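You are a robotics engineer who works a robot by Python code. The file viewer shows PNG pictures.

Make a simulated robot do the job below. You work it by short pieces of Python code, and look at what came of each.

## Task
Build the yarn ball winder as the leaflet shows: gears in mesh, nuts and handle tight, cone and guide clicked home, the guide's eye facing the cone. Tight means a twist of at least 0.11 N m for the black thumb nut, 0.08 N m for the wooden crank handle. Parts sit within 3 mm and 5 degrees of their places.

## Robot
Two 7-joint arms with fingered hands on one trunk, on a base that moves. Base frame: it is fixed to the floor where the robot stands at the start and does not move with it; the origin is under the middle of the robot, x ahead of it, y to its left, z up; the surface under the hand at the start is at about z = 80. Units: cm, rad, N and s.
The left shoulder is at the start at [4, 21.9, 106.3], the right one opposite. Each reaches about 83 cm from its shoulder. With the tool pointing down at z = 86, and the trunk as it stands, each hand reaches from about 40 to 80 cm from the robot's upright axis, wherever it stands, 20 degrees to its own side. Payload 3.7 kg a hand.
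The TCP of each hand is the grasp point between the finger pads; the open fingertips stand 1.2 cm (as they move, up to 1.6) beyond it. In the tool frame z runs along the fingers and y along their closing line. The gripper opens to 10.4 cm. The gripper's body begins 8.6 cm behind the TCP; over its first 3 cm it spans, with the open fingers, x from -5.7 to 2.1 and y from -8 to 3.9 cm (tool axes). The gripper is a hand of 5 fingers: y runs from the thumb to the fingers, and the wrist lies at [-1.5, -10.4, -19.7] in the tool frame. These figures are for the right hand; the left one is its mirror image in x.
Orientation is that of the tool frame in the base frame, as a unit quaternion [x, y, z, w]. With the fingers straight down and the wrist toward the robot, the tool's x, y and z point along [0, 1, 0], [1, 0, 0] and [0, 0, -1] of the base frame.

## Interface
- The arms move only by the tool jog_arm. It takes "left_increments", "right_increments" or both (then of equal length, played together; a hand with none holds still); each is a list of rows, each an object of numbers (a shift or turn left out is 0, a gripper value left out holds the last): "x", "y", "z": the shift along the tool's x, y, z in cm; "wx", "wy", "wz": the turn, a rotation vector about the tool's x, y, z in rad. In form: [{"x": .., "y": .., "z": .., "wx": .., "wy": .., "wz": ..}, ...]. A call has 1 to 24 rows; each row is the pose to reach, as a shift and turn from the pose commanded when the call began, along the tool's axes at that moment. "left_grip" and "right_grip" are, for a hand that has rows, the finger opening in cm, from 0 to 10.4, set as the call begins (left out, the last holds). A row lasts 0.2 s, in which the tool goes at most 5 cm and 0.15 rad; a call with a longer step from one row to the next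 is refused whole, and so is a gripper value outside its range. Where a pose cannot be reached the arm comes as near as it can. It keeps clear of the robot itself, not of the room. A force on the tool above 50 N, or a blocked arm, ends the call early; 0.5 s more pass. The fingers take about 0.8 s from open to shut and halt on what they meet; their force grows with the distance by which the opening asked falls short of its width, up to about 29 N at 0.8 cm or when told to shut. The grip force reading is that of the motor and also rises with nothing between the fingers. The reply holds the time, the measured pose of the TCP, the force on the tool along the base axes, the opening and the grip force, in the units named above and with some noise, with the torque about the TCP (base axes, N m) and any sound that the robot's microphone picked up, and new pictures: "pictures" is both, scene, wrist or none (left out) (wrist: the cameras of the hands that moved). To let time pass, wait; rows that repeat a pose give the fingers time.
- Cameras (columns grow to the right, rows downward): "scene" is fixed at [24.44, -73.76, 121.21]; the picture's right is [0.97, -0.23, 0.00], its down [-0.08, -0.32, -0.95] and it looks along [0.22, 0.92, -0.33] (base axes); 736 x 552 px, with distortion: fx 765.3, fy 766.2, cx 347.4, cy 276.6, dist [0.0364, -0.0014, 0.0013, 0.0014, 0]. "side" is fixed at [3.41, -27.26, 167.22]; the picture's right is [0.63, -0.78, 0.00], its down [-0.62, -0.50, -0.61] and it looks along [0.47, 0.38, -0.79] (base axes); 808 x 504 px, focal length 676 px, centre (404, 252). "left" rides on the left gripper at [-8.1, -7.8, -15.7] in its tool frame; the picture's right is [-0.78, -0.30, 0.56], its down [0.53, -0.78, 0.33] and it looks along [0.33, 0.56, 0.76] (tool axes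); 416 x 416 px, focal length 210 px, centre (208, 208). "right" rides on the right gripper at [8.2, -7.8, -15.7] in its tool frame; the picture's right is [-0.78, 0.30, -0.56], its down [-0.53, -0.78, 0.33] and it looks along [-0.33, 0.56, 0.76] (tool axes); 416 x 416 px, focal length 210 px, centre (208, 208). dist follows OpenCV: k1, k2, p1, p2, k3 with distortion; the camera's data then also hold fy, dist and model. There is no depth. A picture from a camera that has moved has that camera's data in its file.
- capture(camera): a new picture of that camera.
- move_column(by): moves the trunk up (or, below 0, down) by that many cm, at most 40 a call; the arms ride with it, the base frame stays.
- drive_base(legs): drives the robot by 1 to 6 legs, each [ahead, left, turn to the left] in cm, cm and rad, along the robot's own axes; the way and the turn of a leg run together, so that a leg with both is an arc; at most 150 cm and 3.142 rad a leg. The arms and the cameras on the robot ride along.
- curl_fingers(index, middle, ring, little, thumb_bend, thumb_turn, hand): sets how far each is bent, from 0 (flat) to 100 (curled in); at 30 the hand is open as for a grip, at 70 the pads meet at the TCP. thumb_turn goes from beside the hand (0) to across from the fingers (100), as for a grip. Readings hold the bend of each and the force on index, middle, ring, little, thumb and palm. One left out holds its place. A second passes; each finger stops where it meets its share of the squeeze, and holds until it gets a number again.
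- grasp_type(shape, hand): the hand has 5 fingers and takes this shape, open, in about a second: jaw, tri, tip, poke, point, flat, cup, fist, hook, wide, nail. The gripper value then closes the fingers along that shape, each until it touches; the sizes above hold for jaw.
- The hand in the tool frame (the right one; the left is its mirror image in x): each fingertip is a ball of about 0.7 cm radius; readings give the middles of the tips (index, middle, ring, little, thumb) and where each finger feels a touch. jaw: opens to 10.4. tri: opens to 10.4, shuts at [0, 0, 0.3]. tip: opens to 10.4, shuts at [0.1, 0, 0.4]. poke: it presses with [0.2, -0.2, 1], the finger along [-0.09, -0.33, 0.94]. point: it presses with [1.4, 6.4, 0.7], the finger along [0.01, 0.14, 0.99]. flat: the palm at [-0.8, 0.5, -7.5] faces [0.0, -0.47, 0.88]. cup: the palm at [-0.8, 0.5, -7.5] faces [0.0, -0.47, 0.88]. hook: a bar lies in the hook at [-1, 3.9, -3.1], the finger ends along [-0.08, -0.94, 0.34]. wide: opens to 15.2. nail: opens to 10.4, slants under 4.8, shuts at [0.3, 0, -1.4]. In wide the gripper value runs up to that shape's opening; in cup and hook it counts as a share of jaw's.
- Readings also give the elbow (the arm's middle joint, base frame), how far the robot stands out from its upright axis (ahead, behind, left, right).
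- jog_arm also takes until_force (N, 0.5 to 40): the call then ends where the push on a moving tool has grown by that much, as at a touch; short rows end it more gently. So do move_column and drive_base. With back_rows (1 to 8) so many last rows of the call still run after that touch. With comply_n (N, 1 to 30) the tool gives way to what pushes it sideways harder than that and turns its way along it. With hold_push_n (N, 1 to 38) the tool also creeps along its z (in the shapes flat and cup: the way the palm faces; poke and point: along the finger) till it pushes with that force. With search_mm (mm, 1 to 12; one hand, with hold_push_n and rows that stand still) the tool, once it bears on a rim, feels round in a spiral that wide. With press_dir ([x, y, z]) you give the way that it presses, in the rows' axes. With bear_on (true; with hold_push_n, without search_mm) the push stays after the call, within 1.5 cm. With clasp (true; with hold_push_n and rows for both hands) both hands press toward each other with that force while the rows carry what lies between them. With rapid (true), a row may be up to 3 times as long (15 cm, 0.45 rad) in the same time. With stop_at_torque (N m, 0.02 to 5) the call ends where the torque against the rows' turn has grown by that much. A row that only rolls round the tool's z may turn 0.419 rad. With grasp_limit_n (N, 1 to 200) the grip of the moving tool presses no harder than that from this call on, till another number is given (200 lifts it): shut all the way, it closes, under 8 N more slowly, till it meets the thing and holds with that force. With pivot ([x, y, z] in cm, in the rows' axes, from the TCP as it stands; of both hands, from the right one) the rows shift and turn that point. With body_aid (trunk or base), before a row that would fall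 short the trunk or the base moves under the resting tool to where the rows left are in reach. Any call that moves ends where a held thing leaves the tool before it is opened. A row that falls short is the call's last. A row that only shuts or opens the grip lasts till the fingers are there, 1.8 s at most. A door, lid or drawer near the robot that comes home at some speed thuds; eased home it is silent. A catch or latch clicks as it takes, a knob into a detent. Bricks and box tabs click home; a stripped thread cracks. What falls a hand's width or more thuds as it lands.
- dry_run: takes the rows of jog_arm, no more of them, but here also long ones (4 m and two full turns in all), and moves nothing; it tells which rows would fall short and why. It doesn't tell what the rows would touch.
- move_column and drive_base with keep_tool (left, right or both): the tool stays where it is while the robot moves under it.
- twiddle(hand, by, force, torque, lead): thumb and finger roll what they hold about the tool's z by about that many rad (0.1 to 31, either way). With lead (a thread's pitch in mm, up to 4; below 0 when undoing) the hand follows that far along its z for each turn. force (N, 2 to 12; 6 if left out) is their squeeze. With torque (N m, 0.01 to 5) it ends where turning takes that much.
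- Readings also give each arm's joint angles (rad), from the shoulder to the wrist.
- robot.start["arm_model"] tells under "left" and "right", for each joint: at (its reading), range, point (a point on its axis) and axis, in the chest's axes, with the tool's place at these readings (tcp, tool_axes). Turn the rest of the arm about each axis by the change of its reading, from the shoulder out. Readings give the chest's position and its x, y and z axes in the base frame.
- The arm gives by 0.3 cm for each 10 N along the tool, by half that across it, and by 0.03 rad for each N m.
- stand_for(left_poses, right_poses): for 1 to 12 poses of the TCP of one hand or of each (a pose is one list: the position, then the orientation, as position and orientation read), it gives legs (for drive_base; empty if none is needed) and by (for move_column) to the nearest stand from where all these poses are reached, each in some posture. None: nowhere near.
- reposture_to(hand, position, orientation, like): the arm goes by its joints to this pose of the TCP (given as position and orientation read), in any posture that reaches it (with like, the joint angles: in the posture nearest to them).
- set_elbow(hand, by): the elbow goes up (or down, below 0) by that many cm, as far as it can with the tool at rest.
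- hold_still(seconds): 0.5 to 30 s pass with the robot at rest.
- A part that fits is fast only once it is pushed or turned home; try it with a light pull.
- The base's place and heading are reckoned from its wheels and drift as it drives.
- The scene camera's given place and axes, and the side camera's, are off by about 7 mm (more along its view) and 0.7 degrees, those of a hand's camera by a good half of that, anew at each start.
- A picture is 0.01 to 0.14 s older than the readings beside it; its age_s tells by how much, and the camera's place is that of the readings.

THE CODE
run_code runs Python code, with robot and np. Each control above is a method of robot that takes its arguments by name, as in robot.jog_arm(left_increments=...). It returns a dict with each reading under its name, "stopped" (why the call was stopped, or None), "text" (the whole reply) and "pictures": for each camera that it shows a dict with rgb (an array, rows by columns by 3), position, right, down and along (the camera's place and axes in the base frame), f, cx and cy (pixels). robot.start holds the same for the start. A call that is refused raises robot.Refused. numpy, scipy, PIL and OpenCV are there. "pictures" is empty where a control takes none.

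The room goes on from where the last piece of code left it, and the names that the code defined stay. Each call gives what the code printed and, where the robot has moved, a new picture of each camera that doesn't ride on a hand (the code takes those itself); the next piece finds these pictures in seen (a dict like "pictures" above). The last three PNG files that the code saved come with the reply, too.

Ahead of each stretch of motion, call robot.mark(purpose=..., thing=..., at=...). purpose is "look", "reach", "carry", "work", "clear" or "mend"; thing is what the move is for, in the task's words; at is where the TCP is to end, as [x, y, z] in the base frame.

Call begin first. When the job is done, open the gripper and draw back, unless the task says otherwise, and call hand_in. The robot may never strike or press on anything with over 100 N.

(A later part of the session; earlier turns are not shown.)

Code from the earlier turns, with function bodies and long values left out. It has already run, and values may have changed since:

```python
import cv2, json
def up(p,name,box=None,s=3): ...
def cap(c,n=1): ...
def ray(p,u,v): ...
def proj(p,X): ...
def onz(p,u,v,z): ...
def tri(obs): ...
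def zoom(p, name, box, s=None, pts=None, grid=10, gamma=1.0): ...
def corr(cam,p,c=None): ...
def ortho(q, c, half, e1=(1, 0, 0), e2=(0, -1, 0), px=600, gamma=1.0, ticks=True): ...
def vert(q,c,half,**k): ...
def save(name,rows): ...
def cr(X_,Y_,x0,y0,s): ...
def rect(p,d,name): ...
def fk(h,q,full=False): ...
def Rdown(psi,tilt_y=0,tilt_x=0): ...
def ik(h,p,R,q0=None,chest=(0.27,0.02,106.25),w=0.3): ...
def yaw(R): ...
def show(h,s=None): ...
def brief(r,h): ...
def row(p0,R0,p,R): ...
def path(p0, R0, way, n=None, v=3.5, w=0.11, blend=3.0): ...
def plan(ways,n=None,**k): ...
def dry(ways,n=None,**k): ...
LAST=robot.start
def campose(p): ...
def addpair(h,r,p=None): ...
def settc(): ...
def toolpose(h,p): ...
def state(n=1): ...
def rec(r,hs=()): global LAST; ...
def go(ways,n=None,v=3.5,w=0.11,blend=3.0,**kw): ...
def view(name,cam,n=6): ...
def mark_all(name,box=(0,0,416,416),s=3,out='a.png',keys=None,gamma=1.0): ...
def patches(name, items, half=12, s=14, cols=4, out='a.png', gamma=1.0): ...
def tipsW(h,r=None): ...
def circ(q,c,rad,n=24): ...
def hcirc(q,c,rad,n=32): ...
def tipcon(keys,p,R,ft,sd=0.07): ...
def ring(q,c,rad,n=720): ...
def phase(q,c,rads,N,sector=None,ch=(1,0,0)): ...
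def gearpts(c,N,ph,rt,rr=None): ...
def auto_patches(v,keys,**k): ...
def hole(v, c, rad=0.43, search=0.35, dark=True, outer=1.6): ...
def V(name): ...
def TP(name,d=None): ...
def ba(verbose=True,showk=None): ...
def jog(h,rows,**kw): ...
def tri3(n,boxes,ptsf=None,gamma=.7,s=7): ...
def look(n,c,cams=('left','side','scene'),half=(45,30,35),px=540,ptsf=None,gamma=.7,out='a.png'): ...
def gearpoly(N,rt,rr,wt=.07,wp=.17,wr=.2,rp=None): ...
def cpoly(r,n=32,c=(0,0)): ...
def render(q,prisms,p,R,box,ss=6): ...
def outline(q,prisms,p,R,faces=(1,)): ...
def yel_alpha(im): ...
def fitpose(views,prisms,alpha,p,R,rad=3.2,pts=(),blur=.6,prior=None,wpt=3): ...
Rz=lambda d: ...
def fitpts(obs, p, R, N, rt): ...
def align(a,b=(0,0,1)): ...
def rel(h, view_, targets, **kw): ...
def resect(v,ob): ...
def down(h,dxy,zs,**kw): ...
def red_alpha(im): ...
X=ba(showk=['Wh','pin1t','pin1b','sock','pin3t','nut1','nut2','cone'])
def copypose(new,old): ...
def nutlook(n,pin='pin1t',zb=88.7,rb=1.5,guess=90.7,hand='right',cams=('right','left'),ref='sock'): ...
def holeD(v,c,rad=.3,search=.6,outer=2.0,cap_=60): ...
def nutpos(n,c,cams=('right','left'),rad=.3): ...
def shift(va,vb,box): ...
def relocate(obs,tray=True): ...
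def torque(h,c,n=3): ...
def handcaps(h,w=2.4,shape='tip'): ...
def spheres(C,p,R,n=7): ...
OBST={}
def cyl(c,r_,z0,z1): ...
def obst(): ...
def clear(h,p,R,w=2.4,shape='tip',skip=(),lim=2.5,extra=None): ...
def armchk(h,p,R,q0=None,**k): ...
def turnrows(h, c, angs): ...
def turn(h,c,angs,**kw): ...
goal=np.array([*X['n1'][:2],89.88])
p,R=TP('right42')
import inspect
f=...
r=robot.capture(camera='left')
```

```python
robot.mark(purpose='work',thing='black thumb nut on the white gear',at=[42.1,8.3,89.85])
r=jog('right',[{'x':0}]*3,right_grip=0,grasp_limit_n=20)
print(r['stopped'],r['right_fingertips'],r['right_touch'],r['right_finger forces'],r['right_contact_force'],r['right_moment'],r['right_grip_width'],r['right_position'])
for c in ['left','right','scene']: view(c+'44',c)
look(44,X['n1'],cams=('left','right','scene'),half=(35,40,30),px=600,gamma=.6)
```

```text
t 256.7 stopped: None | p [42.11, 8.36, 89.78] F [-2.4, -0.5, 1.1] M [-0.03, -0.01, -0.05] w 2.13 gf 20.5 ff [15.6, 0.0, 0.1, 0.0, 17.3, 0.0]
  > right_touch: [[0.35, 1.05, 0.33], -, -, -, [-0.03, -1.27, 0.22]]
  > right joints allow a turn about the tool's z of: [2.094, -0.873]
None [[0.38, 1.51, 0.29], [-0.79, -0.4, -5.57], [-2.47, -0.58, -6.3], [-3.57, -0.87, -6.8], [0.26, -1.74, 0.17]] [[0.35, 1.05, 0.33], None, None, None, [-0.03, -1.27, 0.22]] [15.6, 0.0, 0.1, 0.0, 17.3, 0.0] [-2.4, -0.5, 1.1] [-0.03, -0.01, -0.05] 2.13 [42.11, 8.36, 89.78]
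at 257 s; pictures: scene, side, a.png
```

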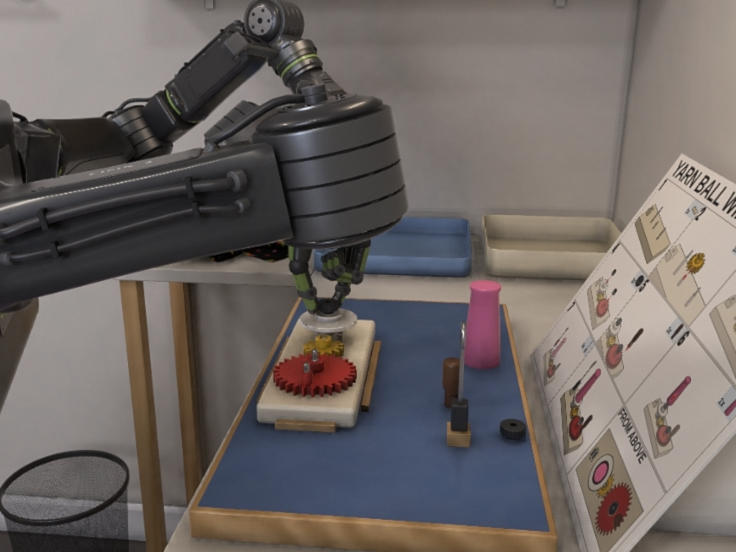

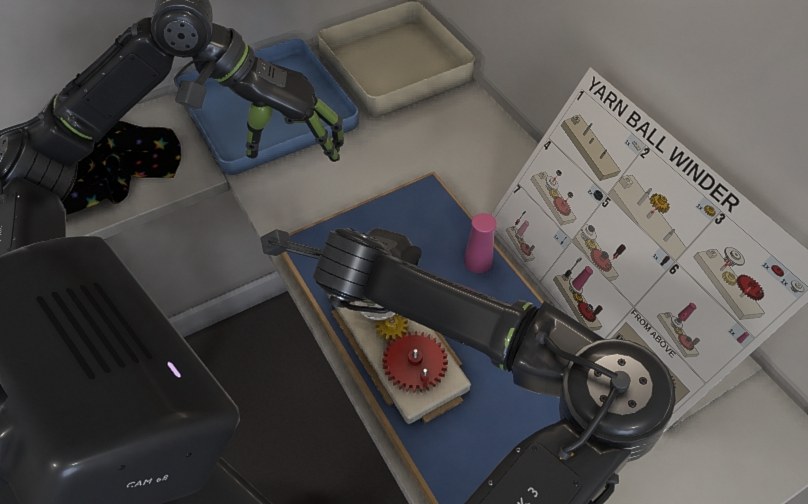

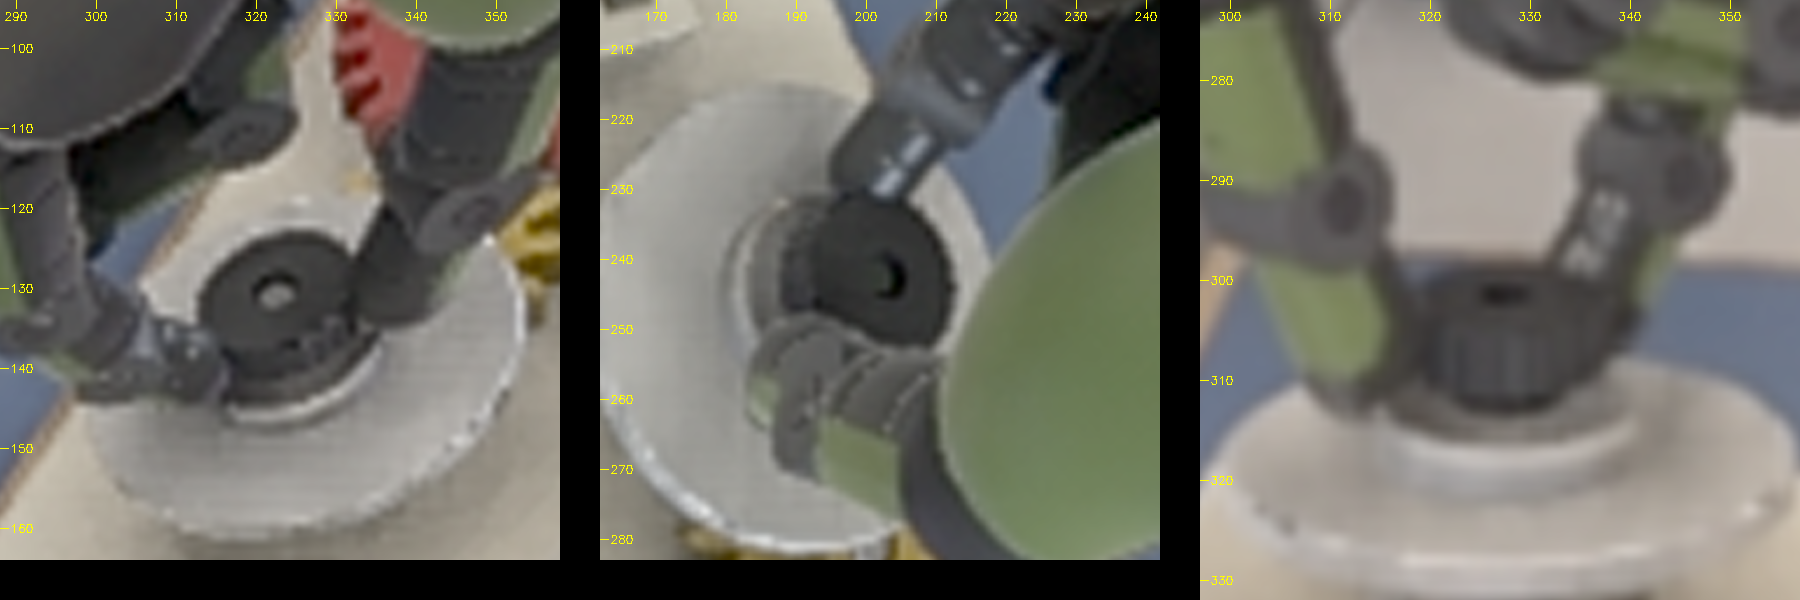

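```python
T0=torque('right',[-.12,-.05,.3],n=1)
a=turnrows('right',[-.12,-.05,.3],np.arange(1,12)*.03)
for i,rw in enumerate(a['rows']): rw['x']=-.12*min(1,(i+1)/4)
y0=yaw(state()['right'][1])
r=jog('right',a['rows'],pivot=a['pivot'],stop_at_torque=0.13,until_force=9)
print('turned',y0-yaw(state()['right'][1]),r['right_fingertips'])
T1=torque('right',[-.12,-.05,.3],n=2)
for c in ['left','right','scene']: view(c+'45',c)
look(45,X['n1'],cams=('left','right','scene'),half=(35,40,30),px=600,gamma=.6)
```

```text
Mz [-0.05] F tool [ 0.62 -0.83 -0.23] T -0.049 ff [15.4, 0.0, 0.1, 0.0, 17.0, 0.1] tips [[0.38, 1.51, 0.29], [-0.79, -0.39, -5.92], [-2.56, -0.51, -6.53], [-3.64, -0.65, -7.05], [0.26, -1.74, 0.17]] [[0.28, 1.05, 0.31], None, None, None, [0.0, -1.32, 0.23]]
t 258.6 stopped: stopped in row 5 (right hand): the force on the tool changed by as much as was asked; the commanded pose now lies on the row's line, as far along as the tool got | p [42.35, 9.01, 90.01] F [5.5, 13.2, 0.3] M [0.02, -0.01, 0.06] w 1.21 gf 19.8 ff [15.8, 0.0, 0.1, 0.1, 7.7, 0.1]
  > right_touch: [[0.05, 0.41, 0.23], -, -, -, [0.28, -0.15, 0.09]]
  > right joints allow a turn about the tool's z of: [2.094, -1.047]
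  > stopped in row 5 (right hand): the force on the tool changed by as much as was asked; the commanded pose now lies on the row's line, as far along as the tool got
turned 4.370637771713531 [[0.23, 0.73, 0.16], [-0.79, -0.39, -5.92], [-2.59, -0.41, -6.64], [-3.75, -0.65, -6.95], [0.79, 0.13, -0.36]]
Mz [0.02, 0.01] F tool [11.58 10.11 -0.81] T 0.008 ff [21.8, 0.0, 0.0, 0.0, 0.0, 0.0] tips [[0.18, 0.61, 0.31], [-0.79, -0.39, -5.92], [-2.59, -0.41, -6.64], [-3.75, -0.65, -6.95], [0.9, 0.4, -0.12]] [[0.09, 0.32, 0.31], None, None, None, None]
at 260 s; pictures: scene, side, a.png
```

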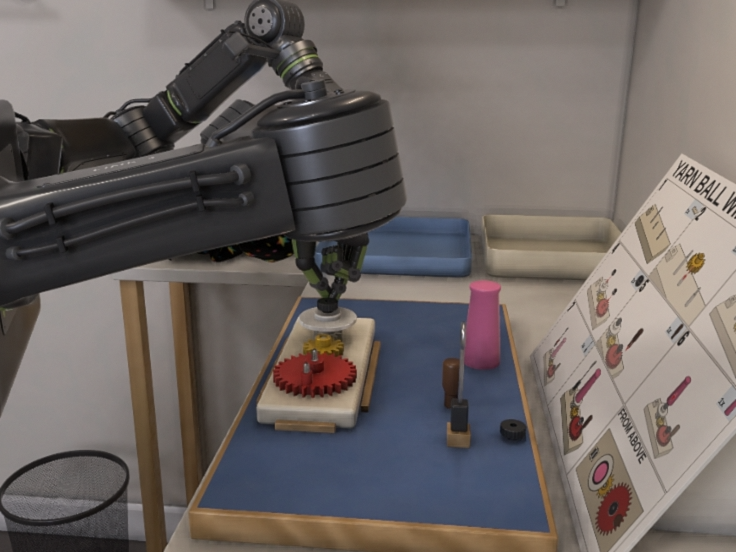

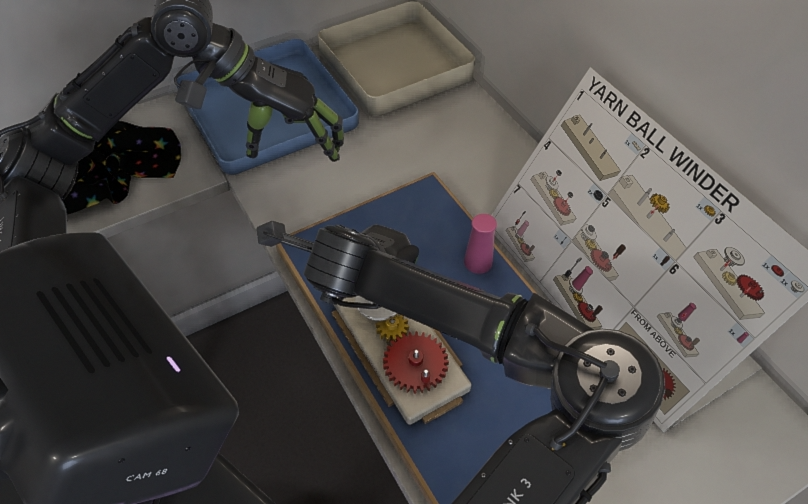

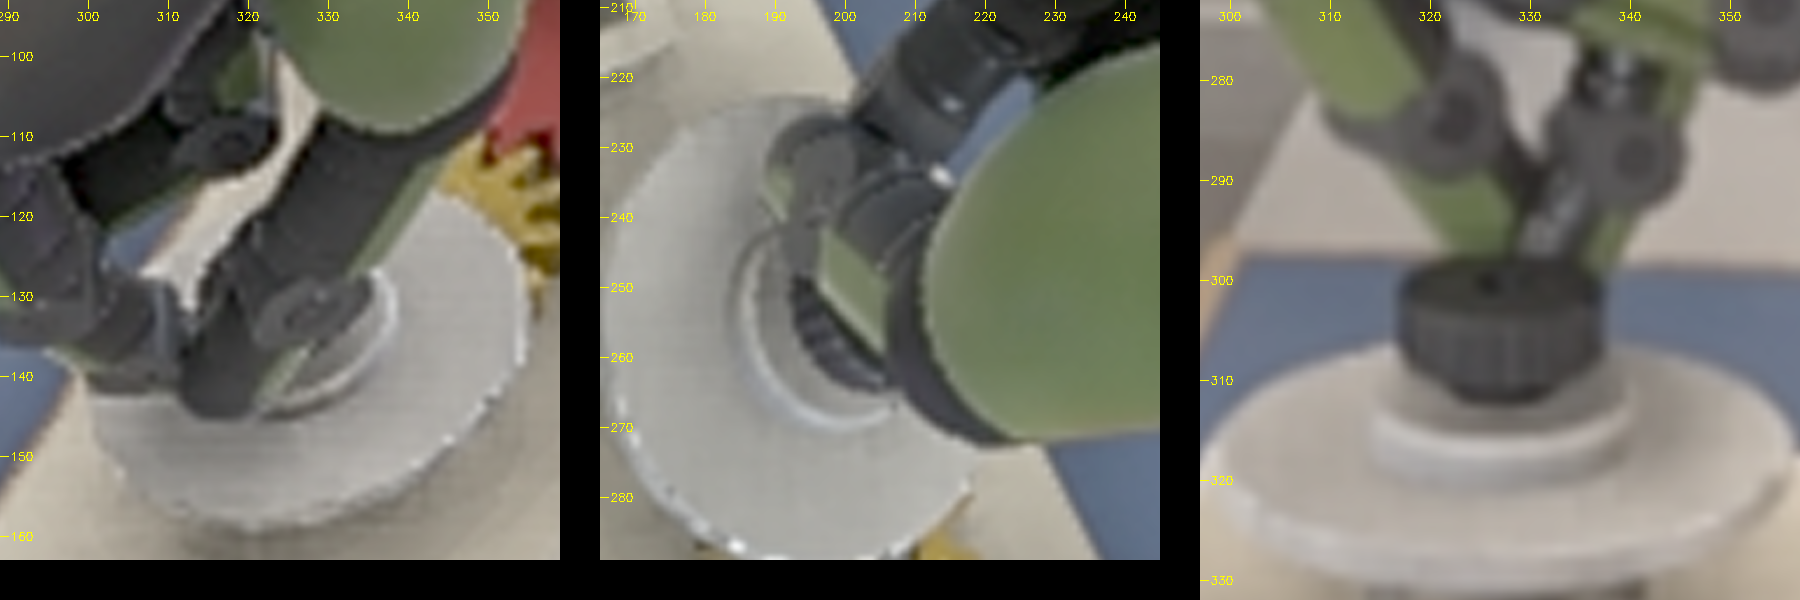

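```python
robot.mark(purpose='mend',thing='black thumb nut on the white gear',at=[42.2,9.3,91.6])
r=jog('right',[{'x':.5,'z':-.1},{'x':.7,'z':-.8},{'x':.4,'z':-1.7},{'x':0,'z':-1.9}],right_grip=0.7,grasp_limit_n=12)
print(r['right_fingertips'])
show('right')
for c in ['left','right','scene','side']: view(c+'46',c)
look(46,X['n1'],cams=('left','right','scene'),half=(60,60,50),px=600,gamma=.7)
```

```text
t 261.2 stopped: None | p [42.11, 8.6, 91.79] F [-0.3, 0.2, 0.7] M [0.0, -0.03, 0.0] w 0.35 gf 0.0 ff [0.0, 0.1, 0.0, 0.0, 0.1, 0.1]
  > right joints allow a turn about the tool's z of: [1.92, -1.047]
[[0.1, 0.99, 0.36], [-0.73, -0.32, -4.75], [-2.52, -0.76, -5.57], [-3.64, -0.88, -6.17], [-0.09, -1.21, 0.41]]
right p [42.08  8.57 91.79] yaw 15.2 z-axis [ 0.  0. -1.] F [-0.3  0.2  0.7] M [ 0.   -0.03  0.  ] w 0.35 ff [0.  0.1 0.  0.  0.1 0.1] q [ 1.8   0.16 -1.6   1.9  -2.    1.45 -1.61] chest [  0.24   0.05 105.94]
at 261 s; pictures: scene, side, a.png
```

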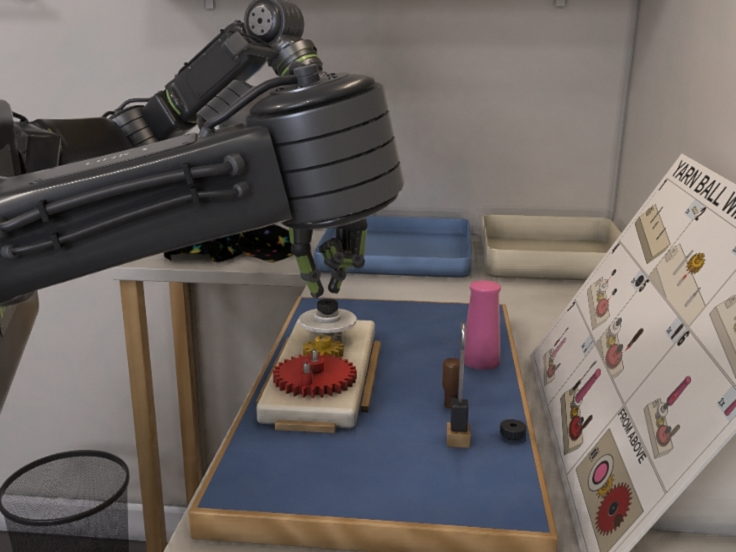

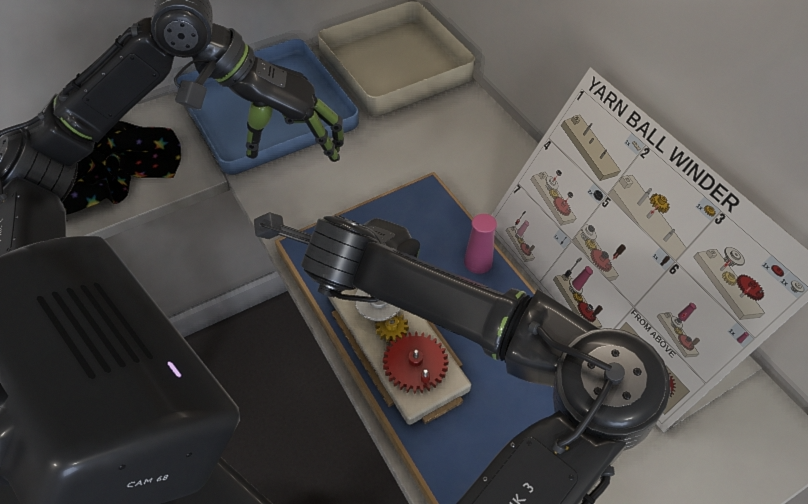

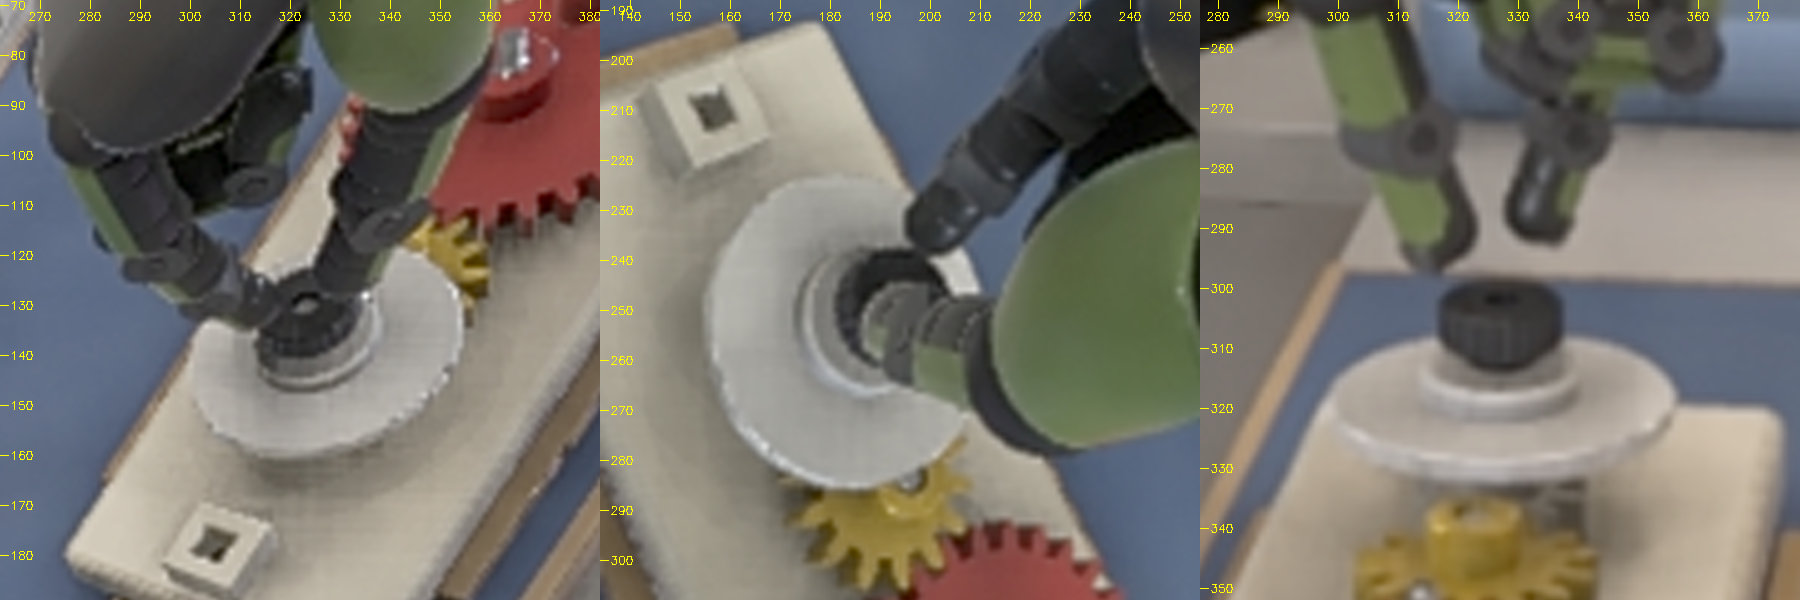

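```python
for n in (43,44,46):
    q=V('left%d'%n)
    s=hole('left%d'%n,X['sock'],.5); 
    print(n,'sock',s,onz(q,*s,86.34).round(2),'cam',q['position'].round(2))
for n in (43,44):
    v='right%d'%n;q=V(v);p,R=TP(v)
    u=holeD(v,X['n1'],.3);W=onz(q,*u,p[2]+.12);print(v,u,'nut in tool',(R.T@(W-p)).round(2),p.round(2))
    s=hole(v,X['sock'],.5);W2=onz(q,*s,p[2]+.12-3.66);print(' sock-nut',(W2-W).round(2))
v='right46';q=V(v);p,R=TP(v);s=hole(v,X['sock'],.5,search=.6);print(onz(q,*s,86.34),p)
def diffpic(a,b,box,s=6):
    A=zoom(V(a),None,box,s);B=zoom(V(b),None,box,s);return [A,B]
save('a.png',[diffpic('left43','left46',(260,110,380,230))])
save('b.png',[diffpic('scene43','scene46',(240,290,400,450),5)])
```

```text
43 sock (303.97, 178.5) [44.31 13.73 86.34] cam [ 35.94  28.13 116.46]
44 sock (304.1, 178.31) [44.29 13.72 86.34] cam [ 35.94  28.15 116.45]
46 sock (304.82, 177.84) [44.01 13.61 86.34] cam [ 35.76  28.15 116.43]
right43 (202.97, 242.42) nut in tool [-0.13 -0.01 -0.12] [42.11  8.33 89.91]
 sock-nut [ 2.04  5.42 -3.66]
right44 (203.63, 242.63) nut in tool [-0.2   0.   -0.12] [42.16  8.27 89.84]
 sock-nut [ 2.05  5.46 -3.66]
[44.12 13.47 86.34] [42.08  8.57 91.79]
at 261 s; pictures: a.png, b.png
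```

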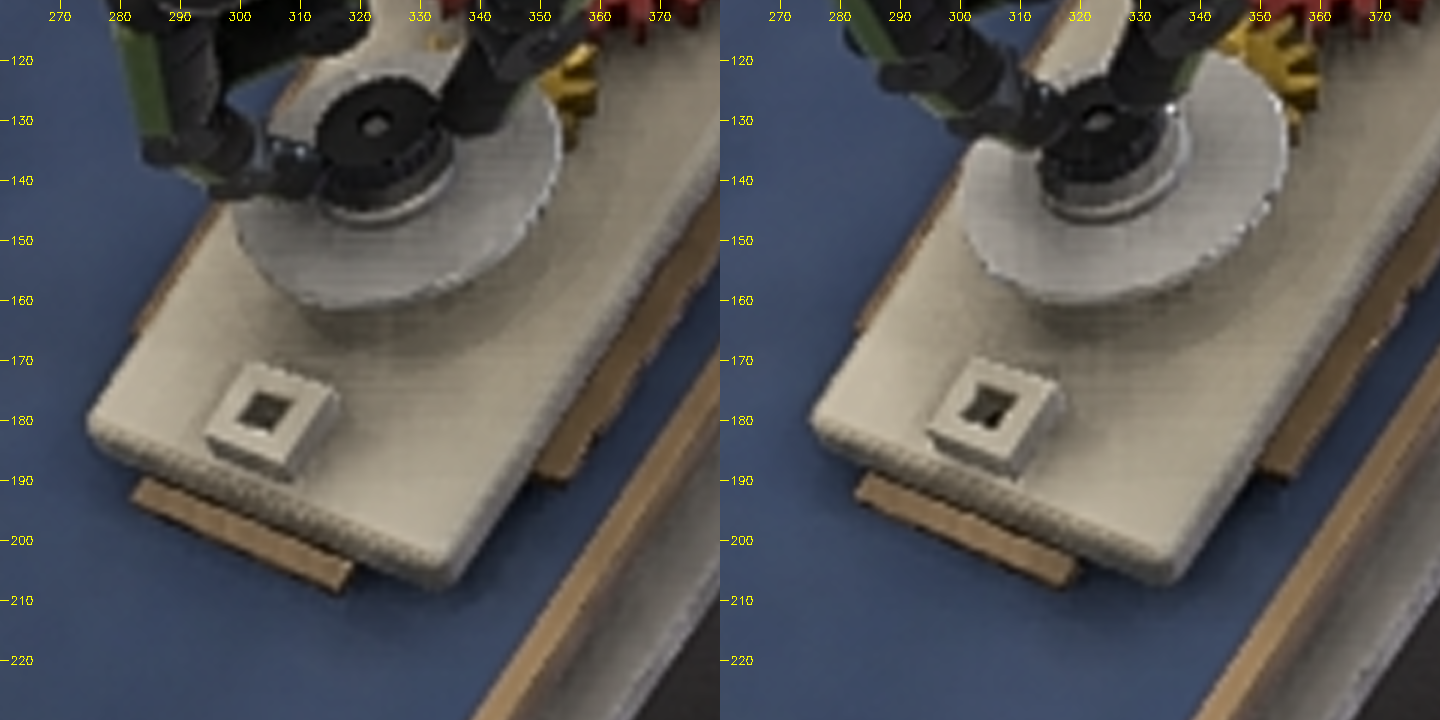

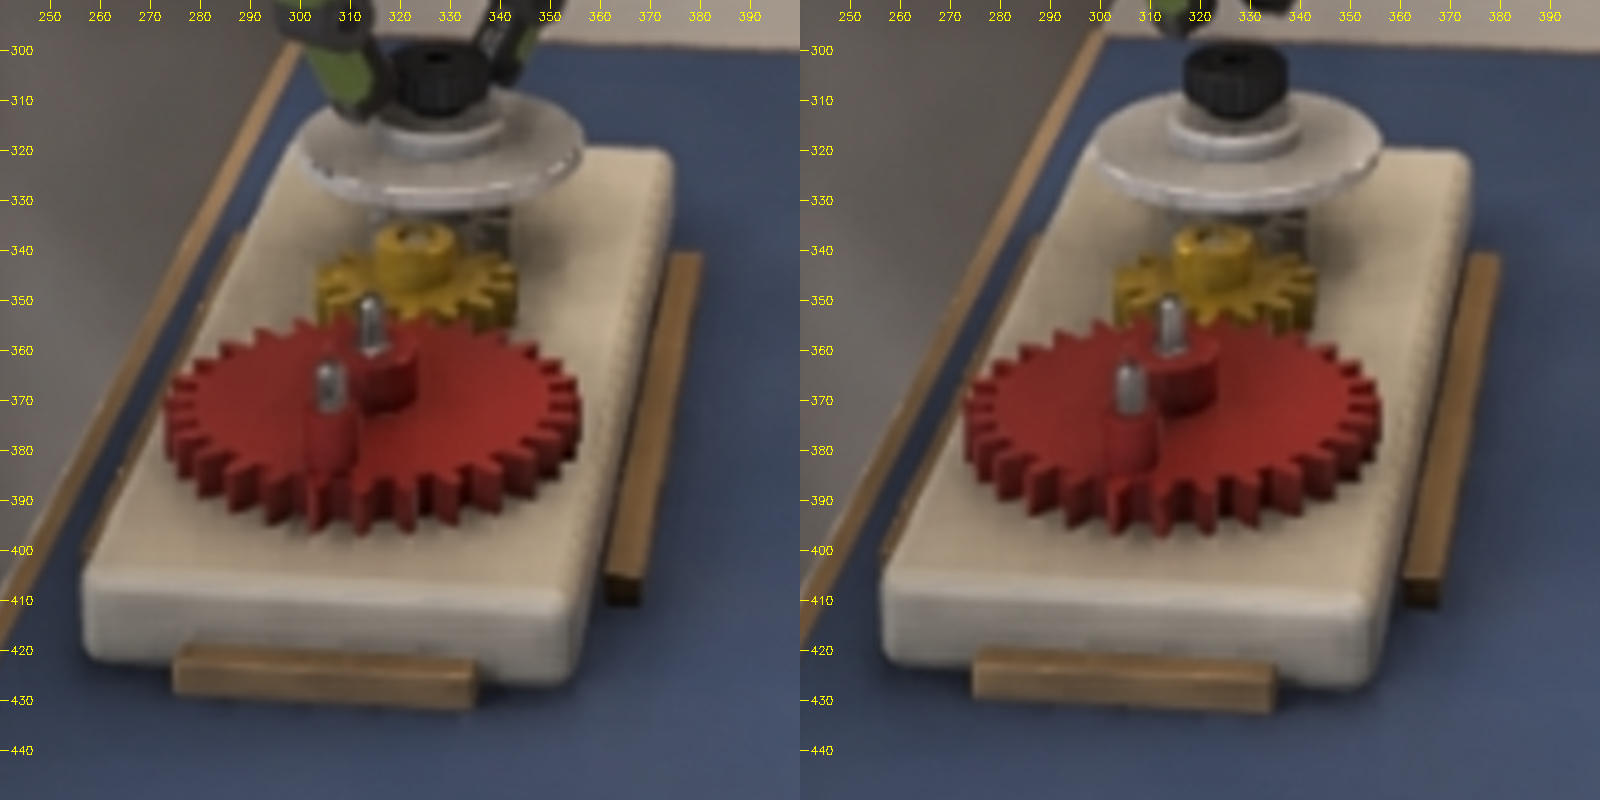

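```python
robot.mark(purpose='mend',thing='black thumb nut on the white gear',at=[42.19,8.01,89.88])
p,R=TP('right46')
t=np.array([42.19,8.01,0])
r=rel('right','right46',[(np.array([*(p[:2]*.4+t[:2]*.6),91.7]),R),(t+[0,0,91.2],R),(t+[0,0,90.4],R),(t+[0,0,89.88],R)],right_grip=3.4)
def nutin(n,h='right',dz=.12):
    v=h+str(n);view(v,h,8);q=V(v);p,R=TP(v)
    u=holeD(v,p+R@[0,0,-dz],.3);W=onz(q,*u,p[2]+dz);o=R.T@(W-p);print(v,u,'nut in tool',o.round(2),'p',p.round(2),LAST[h+'_fingertips']);return o
nutin(47)
for c in ['left','scene']: view(c+'47',c)
look(47,X['n1'],cams=('left','right','scene'),half=(35,40,30),px=600,gamma=.6)
```

```text
t 262.3 stopped: None | p [42.08, 8.0, 89.89] F [0.7, -0.6, 0.9] M [0.03, 0.02, 0.01] w 3.41 gf 0.1 ff [0.0, 0.1, 0.1, 0.1, 0.1, 0.0]
  > right joints allow a turn about the tool's z of: [2.094, -0.873]
right47 (200.98, 241.29) nut in tool [ 0.11 -0.02 -0.12] p [42.11  8.06 89.9 ] [[-0.01, 2.39, 0.4], [-0.73, -0.32, -4.75], [-2.52, -0.76, -5.57], [-3.64, -0.88, -6.17], [0.05, -2.54, 0.35]]
at 262 s; pictures: scene, side, a.png
```

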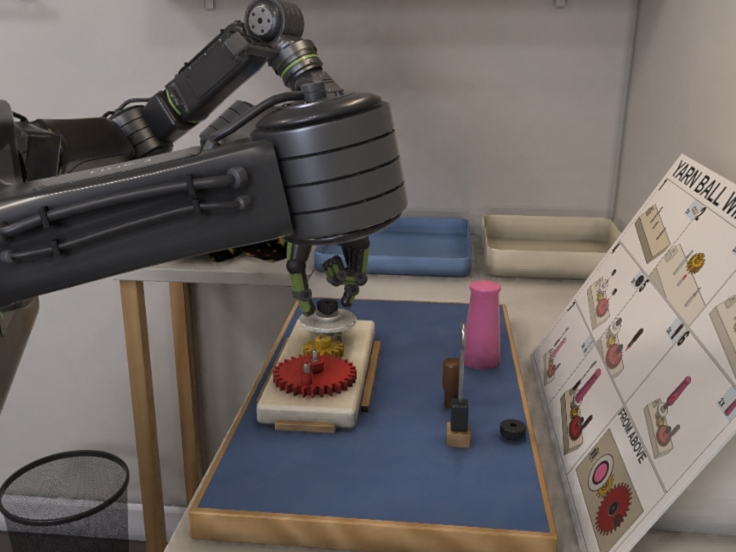

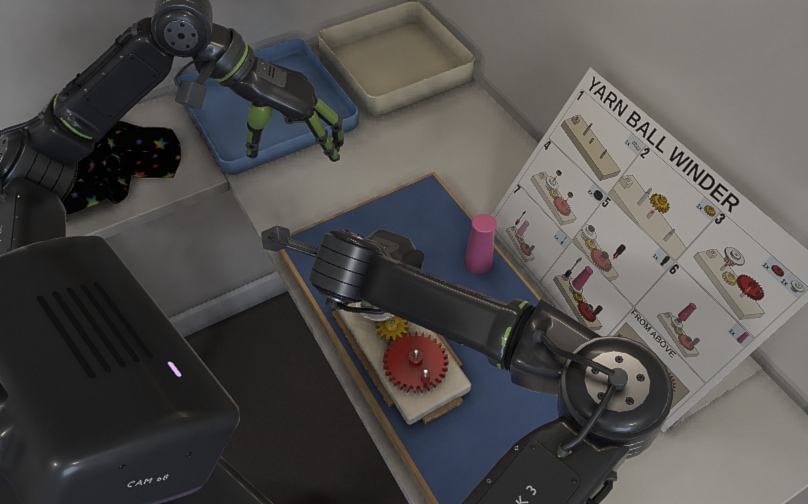

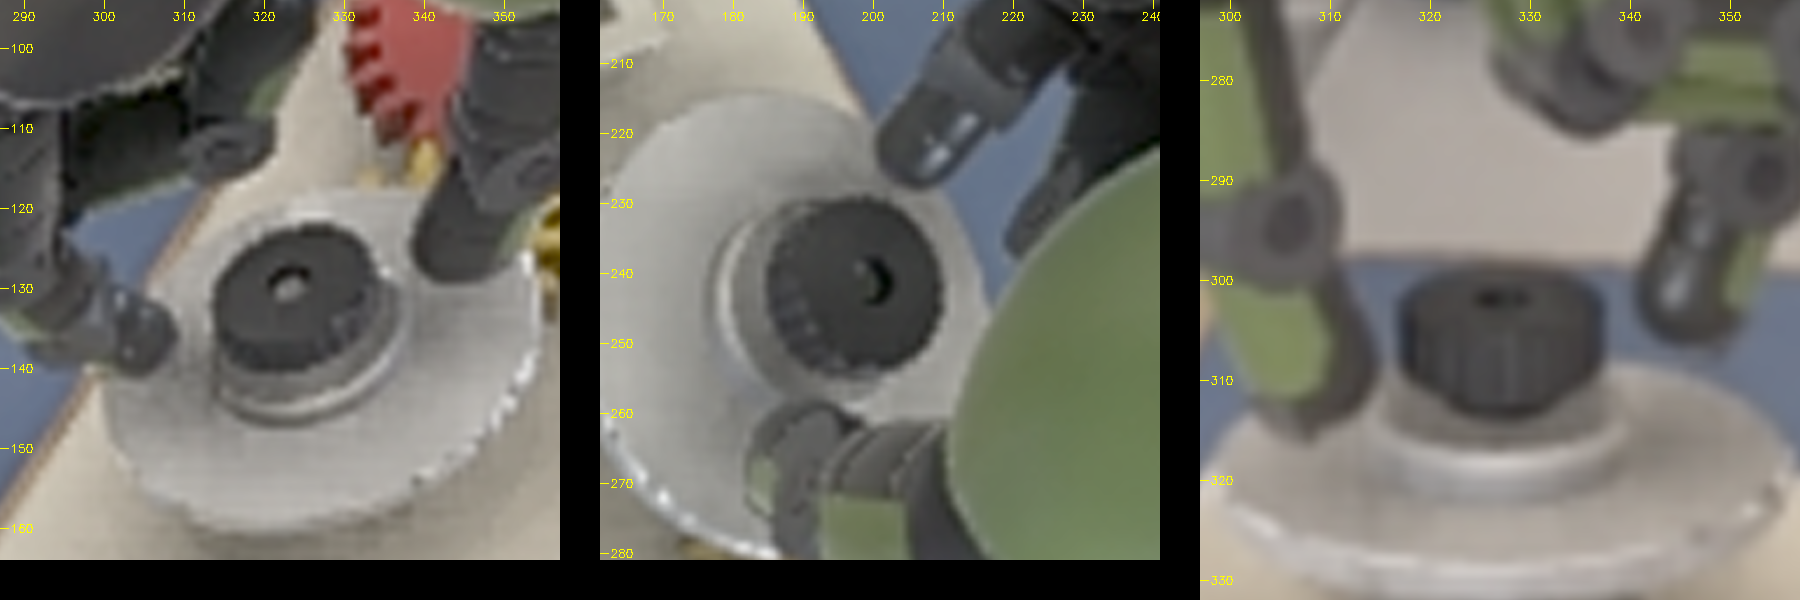

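```python
def fitnut(v,c,rad=1.175,h=1.0,search=.5):
    # fit silhouette of a dark upright cylinder (top centre c) by edge strength; xy only
    q=V(v);g=cv2.GaussianBlur(q['rgb'].astype(np.float32).mean(2),(0,0),.6)
    from scipy.ndimage import map_coordinates
    d=np.array(c)-q['position'];a0=np.arctan2(d[1],d[0])
    tf=a0+np.linspace(-1.45,1.45,40);tn=a0+np.pi+np.linspace(-1.45,1.45,40)
    def sc(x):
        o=0
        for t,z in((tf,0),(tn,-h)):
            e=np.c_[np.cos(t),np.sin(t),0*t];cc=np.array(c)+[x[0],x[1],z]
            ui=proj(q,cc+e*(rad-.1));uo=proj(q,cc+e*(rad+.1))
            o+=np.sum(np.clip(np.log(map_coordinates(g,uo.T[::-1],order=1)+5)-np.log(map_coordinates(g,ui.T[::-1],order=1)+5),-.2,.5))
        return o
    G=np.arange(-search,search+.001,.025);S=np.array([[sc((i,j)) for j in G] for i in G]);i,j=np.unravel_index(S.argmax(),S.shape)
    return np.array(c)+[G[i],G[j],0],S.max()
T=[]
for n,tips in((43,[[0.13,1.67,0.29],[0.12,-1.96,0.14]]),(44,[[0.38,1.51,0.29],[0.26,-1.74,0.17]]),(47,[[-0.01,2.39,0.4],[0.05,-2.54,0.35]])):
    v='right%d'%n;q=V(v);p,R=TP(v)
    c,s=fitnut(v,p+[0,0,.12]);print(n,(R.T@(c-p)).round(2),s)
    pts=np.vstack([hcirc(q,c,1.175,36),hcirc(q,c-[0,0,1],1.175,36)]+[circ(q,p+R@np.array(t),.7) for t in tips])
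    T.append(zoom(q,None,(172,212,226,276),11,pts=pts,gamma=.55))
save('a.png',[T])
```

```text
43 [-0.14  0.   -0.12] 32.368374
44 [-0.17  0.02 -0.12] 28.04126
47 [ 0.16 -0.03 -0.12] 38.9424
at 262 s; pictures: a.png
```

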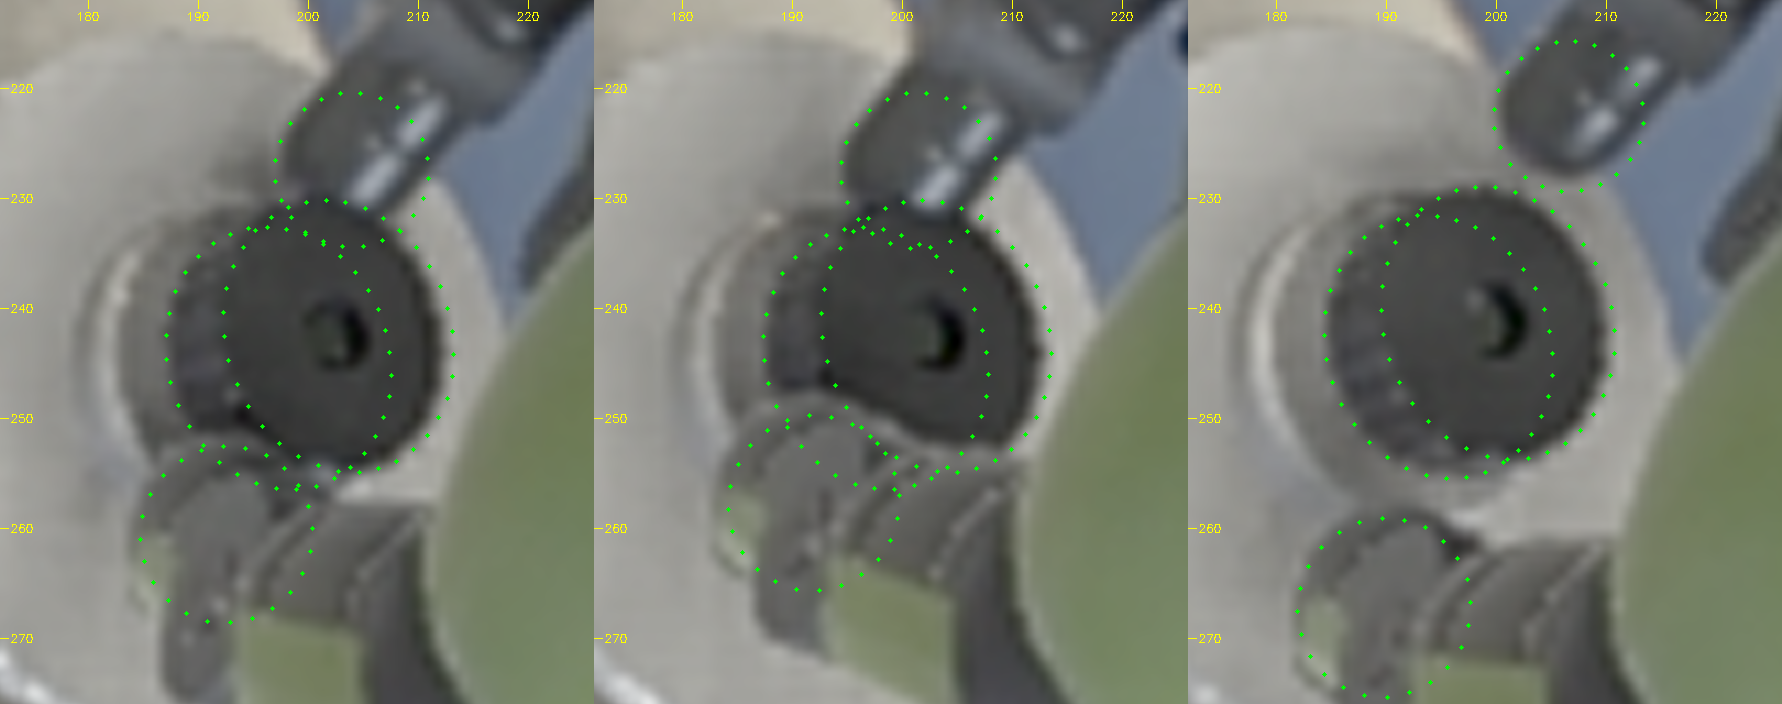

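```python
robot.mark(purpose='work',thing='black thumb nut on the white gear',at=[42.1,8.1,89.85])
r=jog('right',[{'x':.05,'z':.03}]*2,right_grip=0,grasp_limit_n=12)
print(r['right_fingertips'])
v='right48';view(v,'right',8);p,R=TP(v);c,s=fitnut(v,p+[0,0,.14]);print((R.T@(c-p)).round(2),s,p)
```

```text
t 264.0 stopped: None | p [42.15, 8.11, 89.84] F [0.0, -0.5, 0.1] M [0.0, 0.0, 0.03] w 1.92 gf 11.9 ff [10.3, 0.1, 0.0, 0.0, 11.0, 0.0]
  > right_touch: [[0.02, 1.26, 0.36], -, -, -, [0.03, -1.31, 0.24]]
  > right joints allow a turn about the tool's z of: [2.094, -1.047]
[[0.09, 1.56, 0.4], [-0.8, -0.26, -5.38], [-2.51, -0.69, -6.25], [-3.55, -0.77, -6.62], [-0.12, -1.79, 0.35]]
[ 0.02  0.03 -0.14] 33.12557 [42.09  8.01 89.9 ]
at 264 s; pictures: scene, side
```

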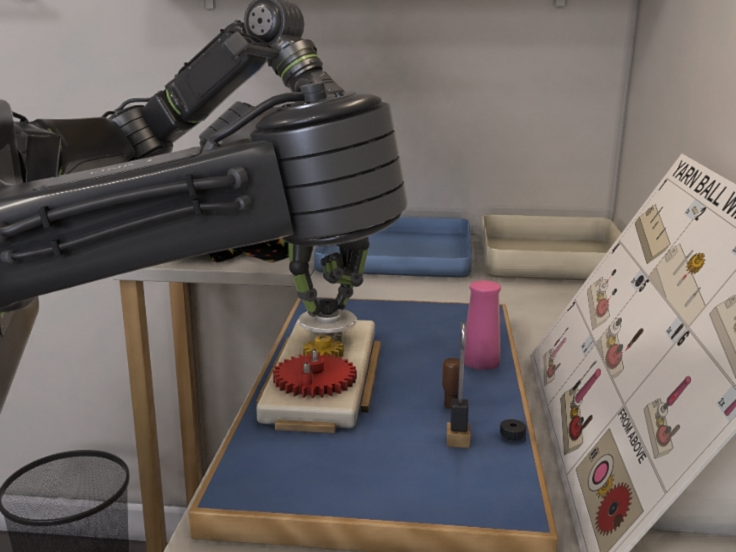

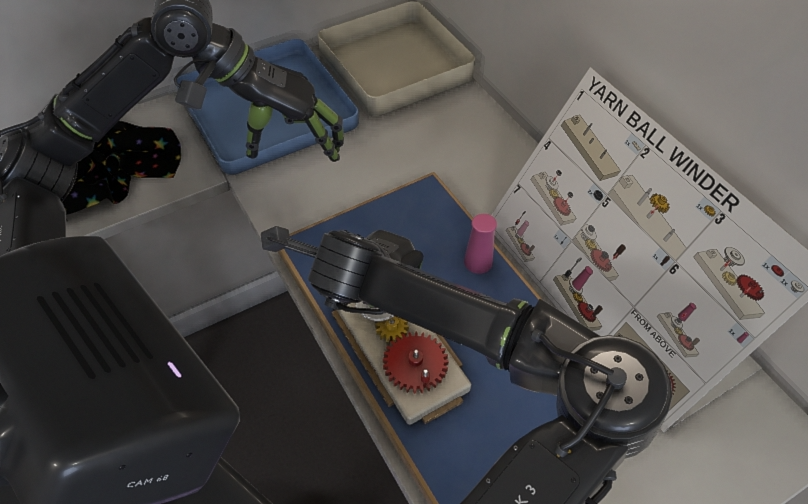

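```python
r=jog('right',[{'x':0}],right_grip=0,grasp_limit_n=20)
print(r['right_fingertips'])
ft=np.array(r['right_fingertips'])
if abs(ft[0,0]+ft[4,0])/2<.15:
    r=rec(robot.twiddle(hand='right',by=1.2,force=12,torque=0.135,lead=0.1),['right'])
    print(r['text'][:1800])
for c in ['left','right','scene']: view(c+'49',c)
look(49,X['n1'],cams=('left','right','scene'),half=(35,40,30),px=600,gamma=.6)
```

```text
t 264.7 stopped: None | p [42.16, 8.13, 89.83] F [-1.2, 0.3, -1.3] M [0.0, 0.02, 0.02] w 1.81 gf 19.9 ff [18.6, 0.1, 0.1, 0.1, 19.5, 0.0]
  > right_touch: [[-0.02, 1.25, 0.36], -, -, -, [0.03, -1.35, 0.26]]
  > right joints allow a turn about the tool's z of: [2.094, -1.047]
[[0.12, 1.46, 0.35], [-0.82, -0.2, -5.8], [-2.51, -0.6, -6.41], [-3.73, -0.54, -6.99], [-0.12, -1.79, 0.35]]
t 271.6 stopped: None | p [42.2, 8.06, 89.89] F [-0.3, 0.1, -0.7] M [0.0, 0.03, 0.01] w 2.63 gf 0.0 ff [0.0, 0.0, 0.0, 0.1, 0.0, 0.0]
  > fingers rolled: 1.152
  > strokes: 3
time_s: 271.6
left_position: [47.02, 27.21, 101.1]
left_orientation: [0.939, 0.344, 0.0, 0.001]
left_contact_force: [0.4, 0.9, -0.2]
left_moment: [0.02, 0.01, 0.0]
left_grip_width: 9.59
left_gripper_force: 0.0
left_shape: tri
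left_bend: [32.0, 32.0, 95.0, 96.0, 34.0, 98.0]
left_finger forces: [0.1, 0.0, 0.0, 0.1, 0.1, 0.0]
left_fingertips: [[-0.9, 5.53, 0.43], [0.92, 5.57, 0.42], [2.5, -0.69, -5.47], [3.65, -0.82, -6.09], [0.01, -5.77, 0.16]]
left_joint angles: [1.351, 1.045, -0.761, 1.745, 1.689, -1.562, -0.176]
left_elbow: [21.17, 48.71, 103.39]
right_position: [42.2, 8.06, 89.89]
right_orientation: [0.608, 0.794, 0.002, 0.001]
right_contact_force: [-0.3, 0.1, -0.7]
right_moment: [0.0, 0.03, 0.01]
right_grip_width: 2.63
right_gripper_force: 0.0
right_shape: tip
right_bend: [62.0, 95.0, 97.0, 98.0, 63.0, 100.0]
right_finger forces: [0.0, 0.0, 0.0, 0.1, 0.0, 0.0]
right_fingertips: [[0.74, 1.78, 0.26], [-0.87, -0.27, -5.09], [-2.48, -0.75, -5.88], [-3.67, -0.73, -6.52], [-0.8, -1.99, 0.31]]
right_joint angles: [1.773, 0.176, -1.639, 1.922, -2.049, 1.428, -1.595]
right_elbow: [35.07, -25.58, 112.16]
trunk travel left (down, up): [-29.7, 17.4]
robot x, y, heading: [0.05, 0.13, -0.006]
stands out: [53.2, 39.9, 56.5, 31.0]
chest position: [0.25, 0.06, 105.94]
chest axes: [[1.0, -0.0001, -0.0017], [0.0001, 1.0, -0.0018], [0.0017, 0.0018, 1.0]]
fingers rolled: 1.152
strokes: 3
at 272 s; pictures: scene, side, a.png
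```

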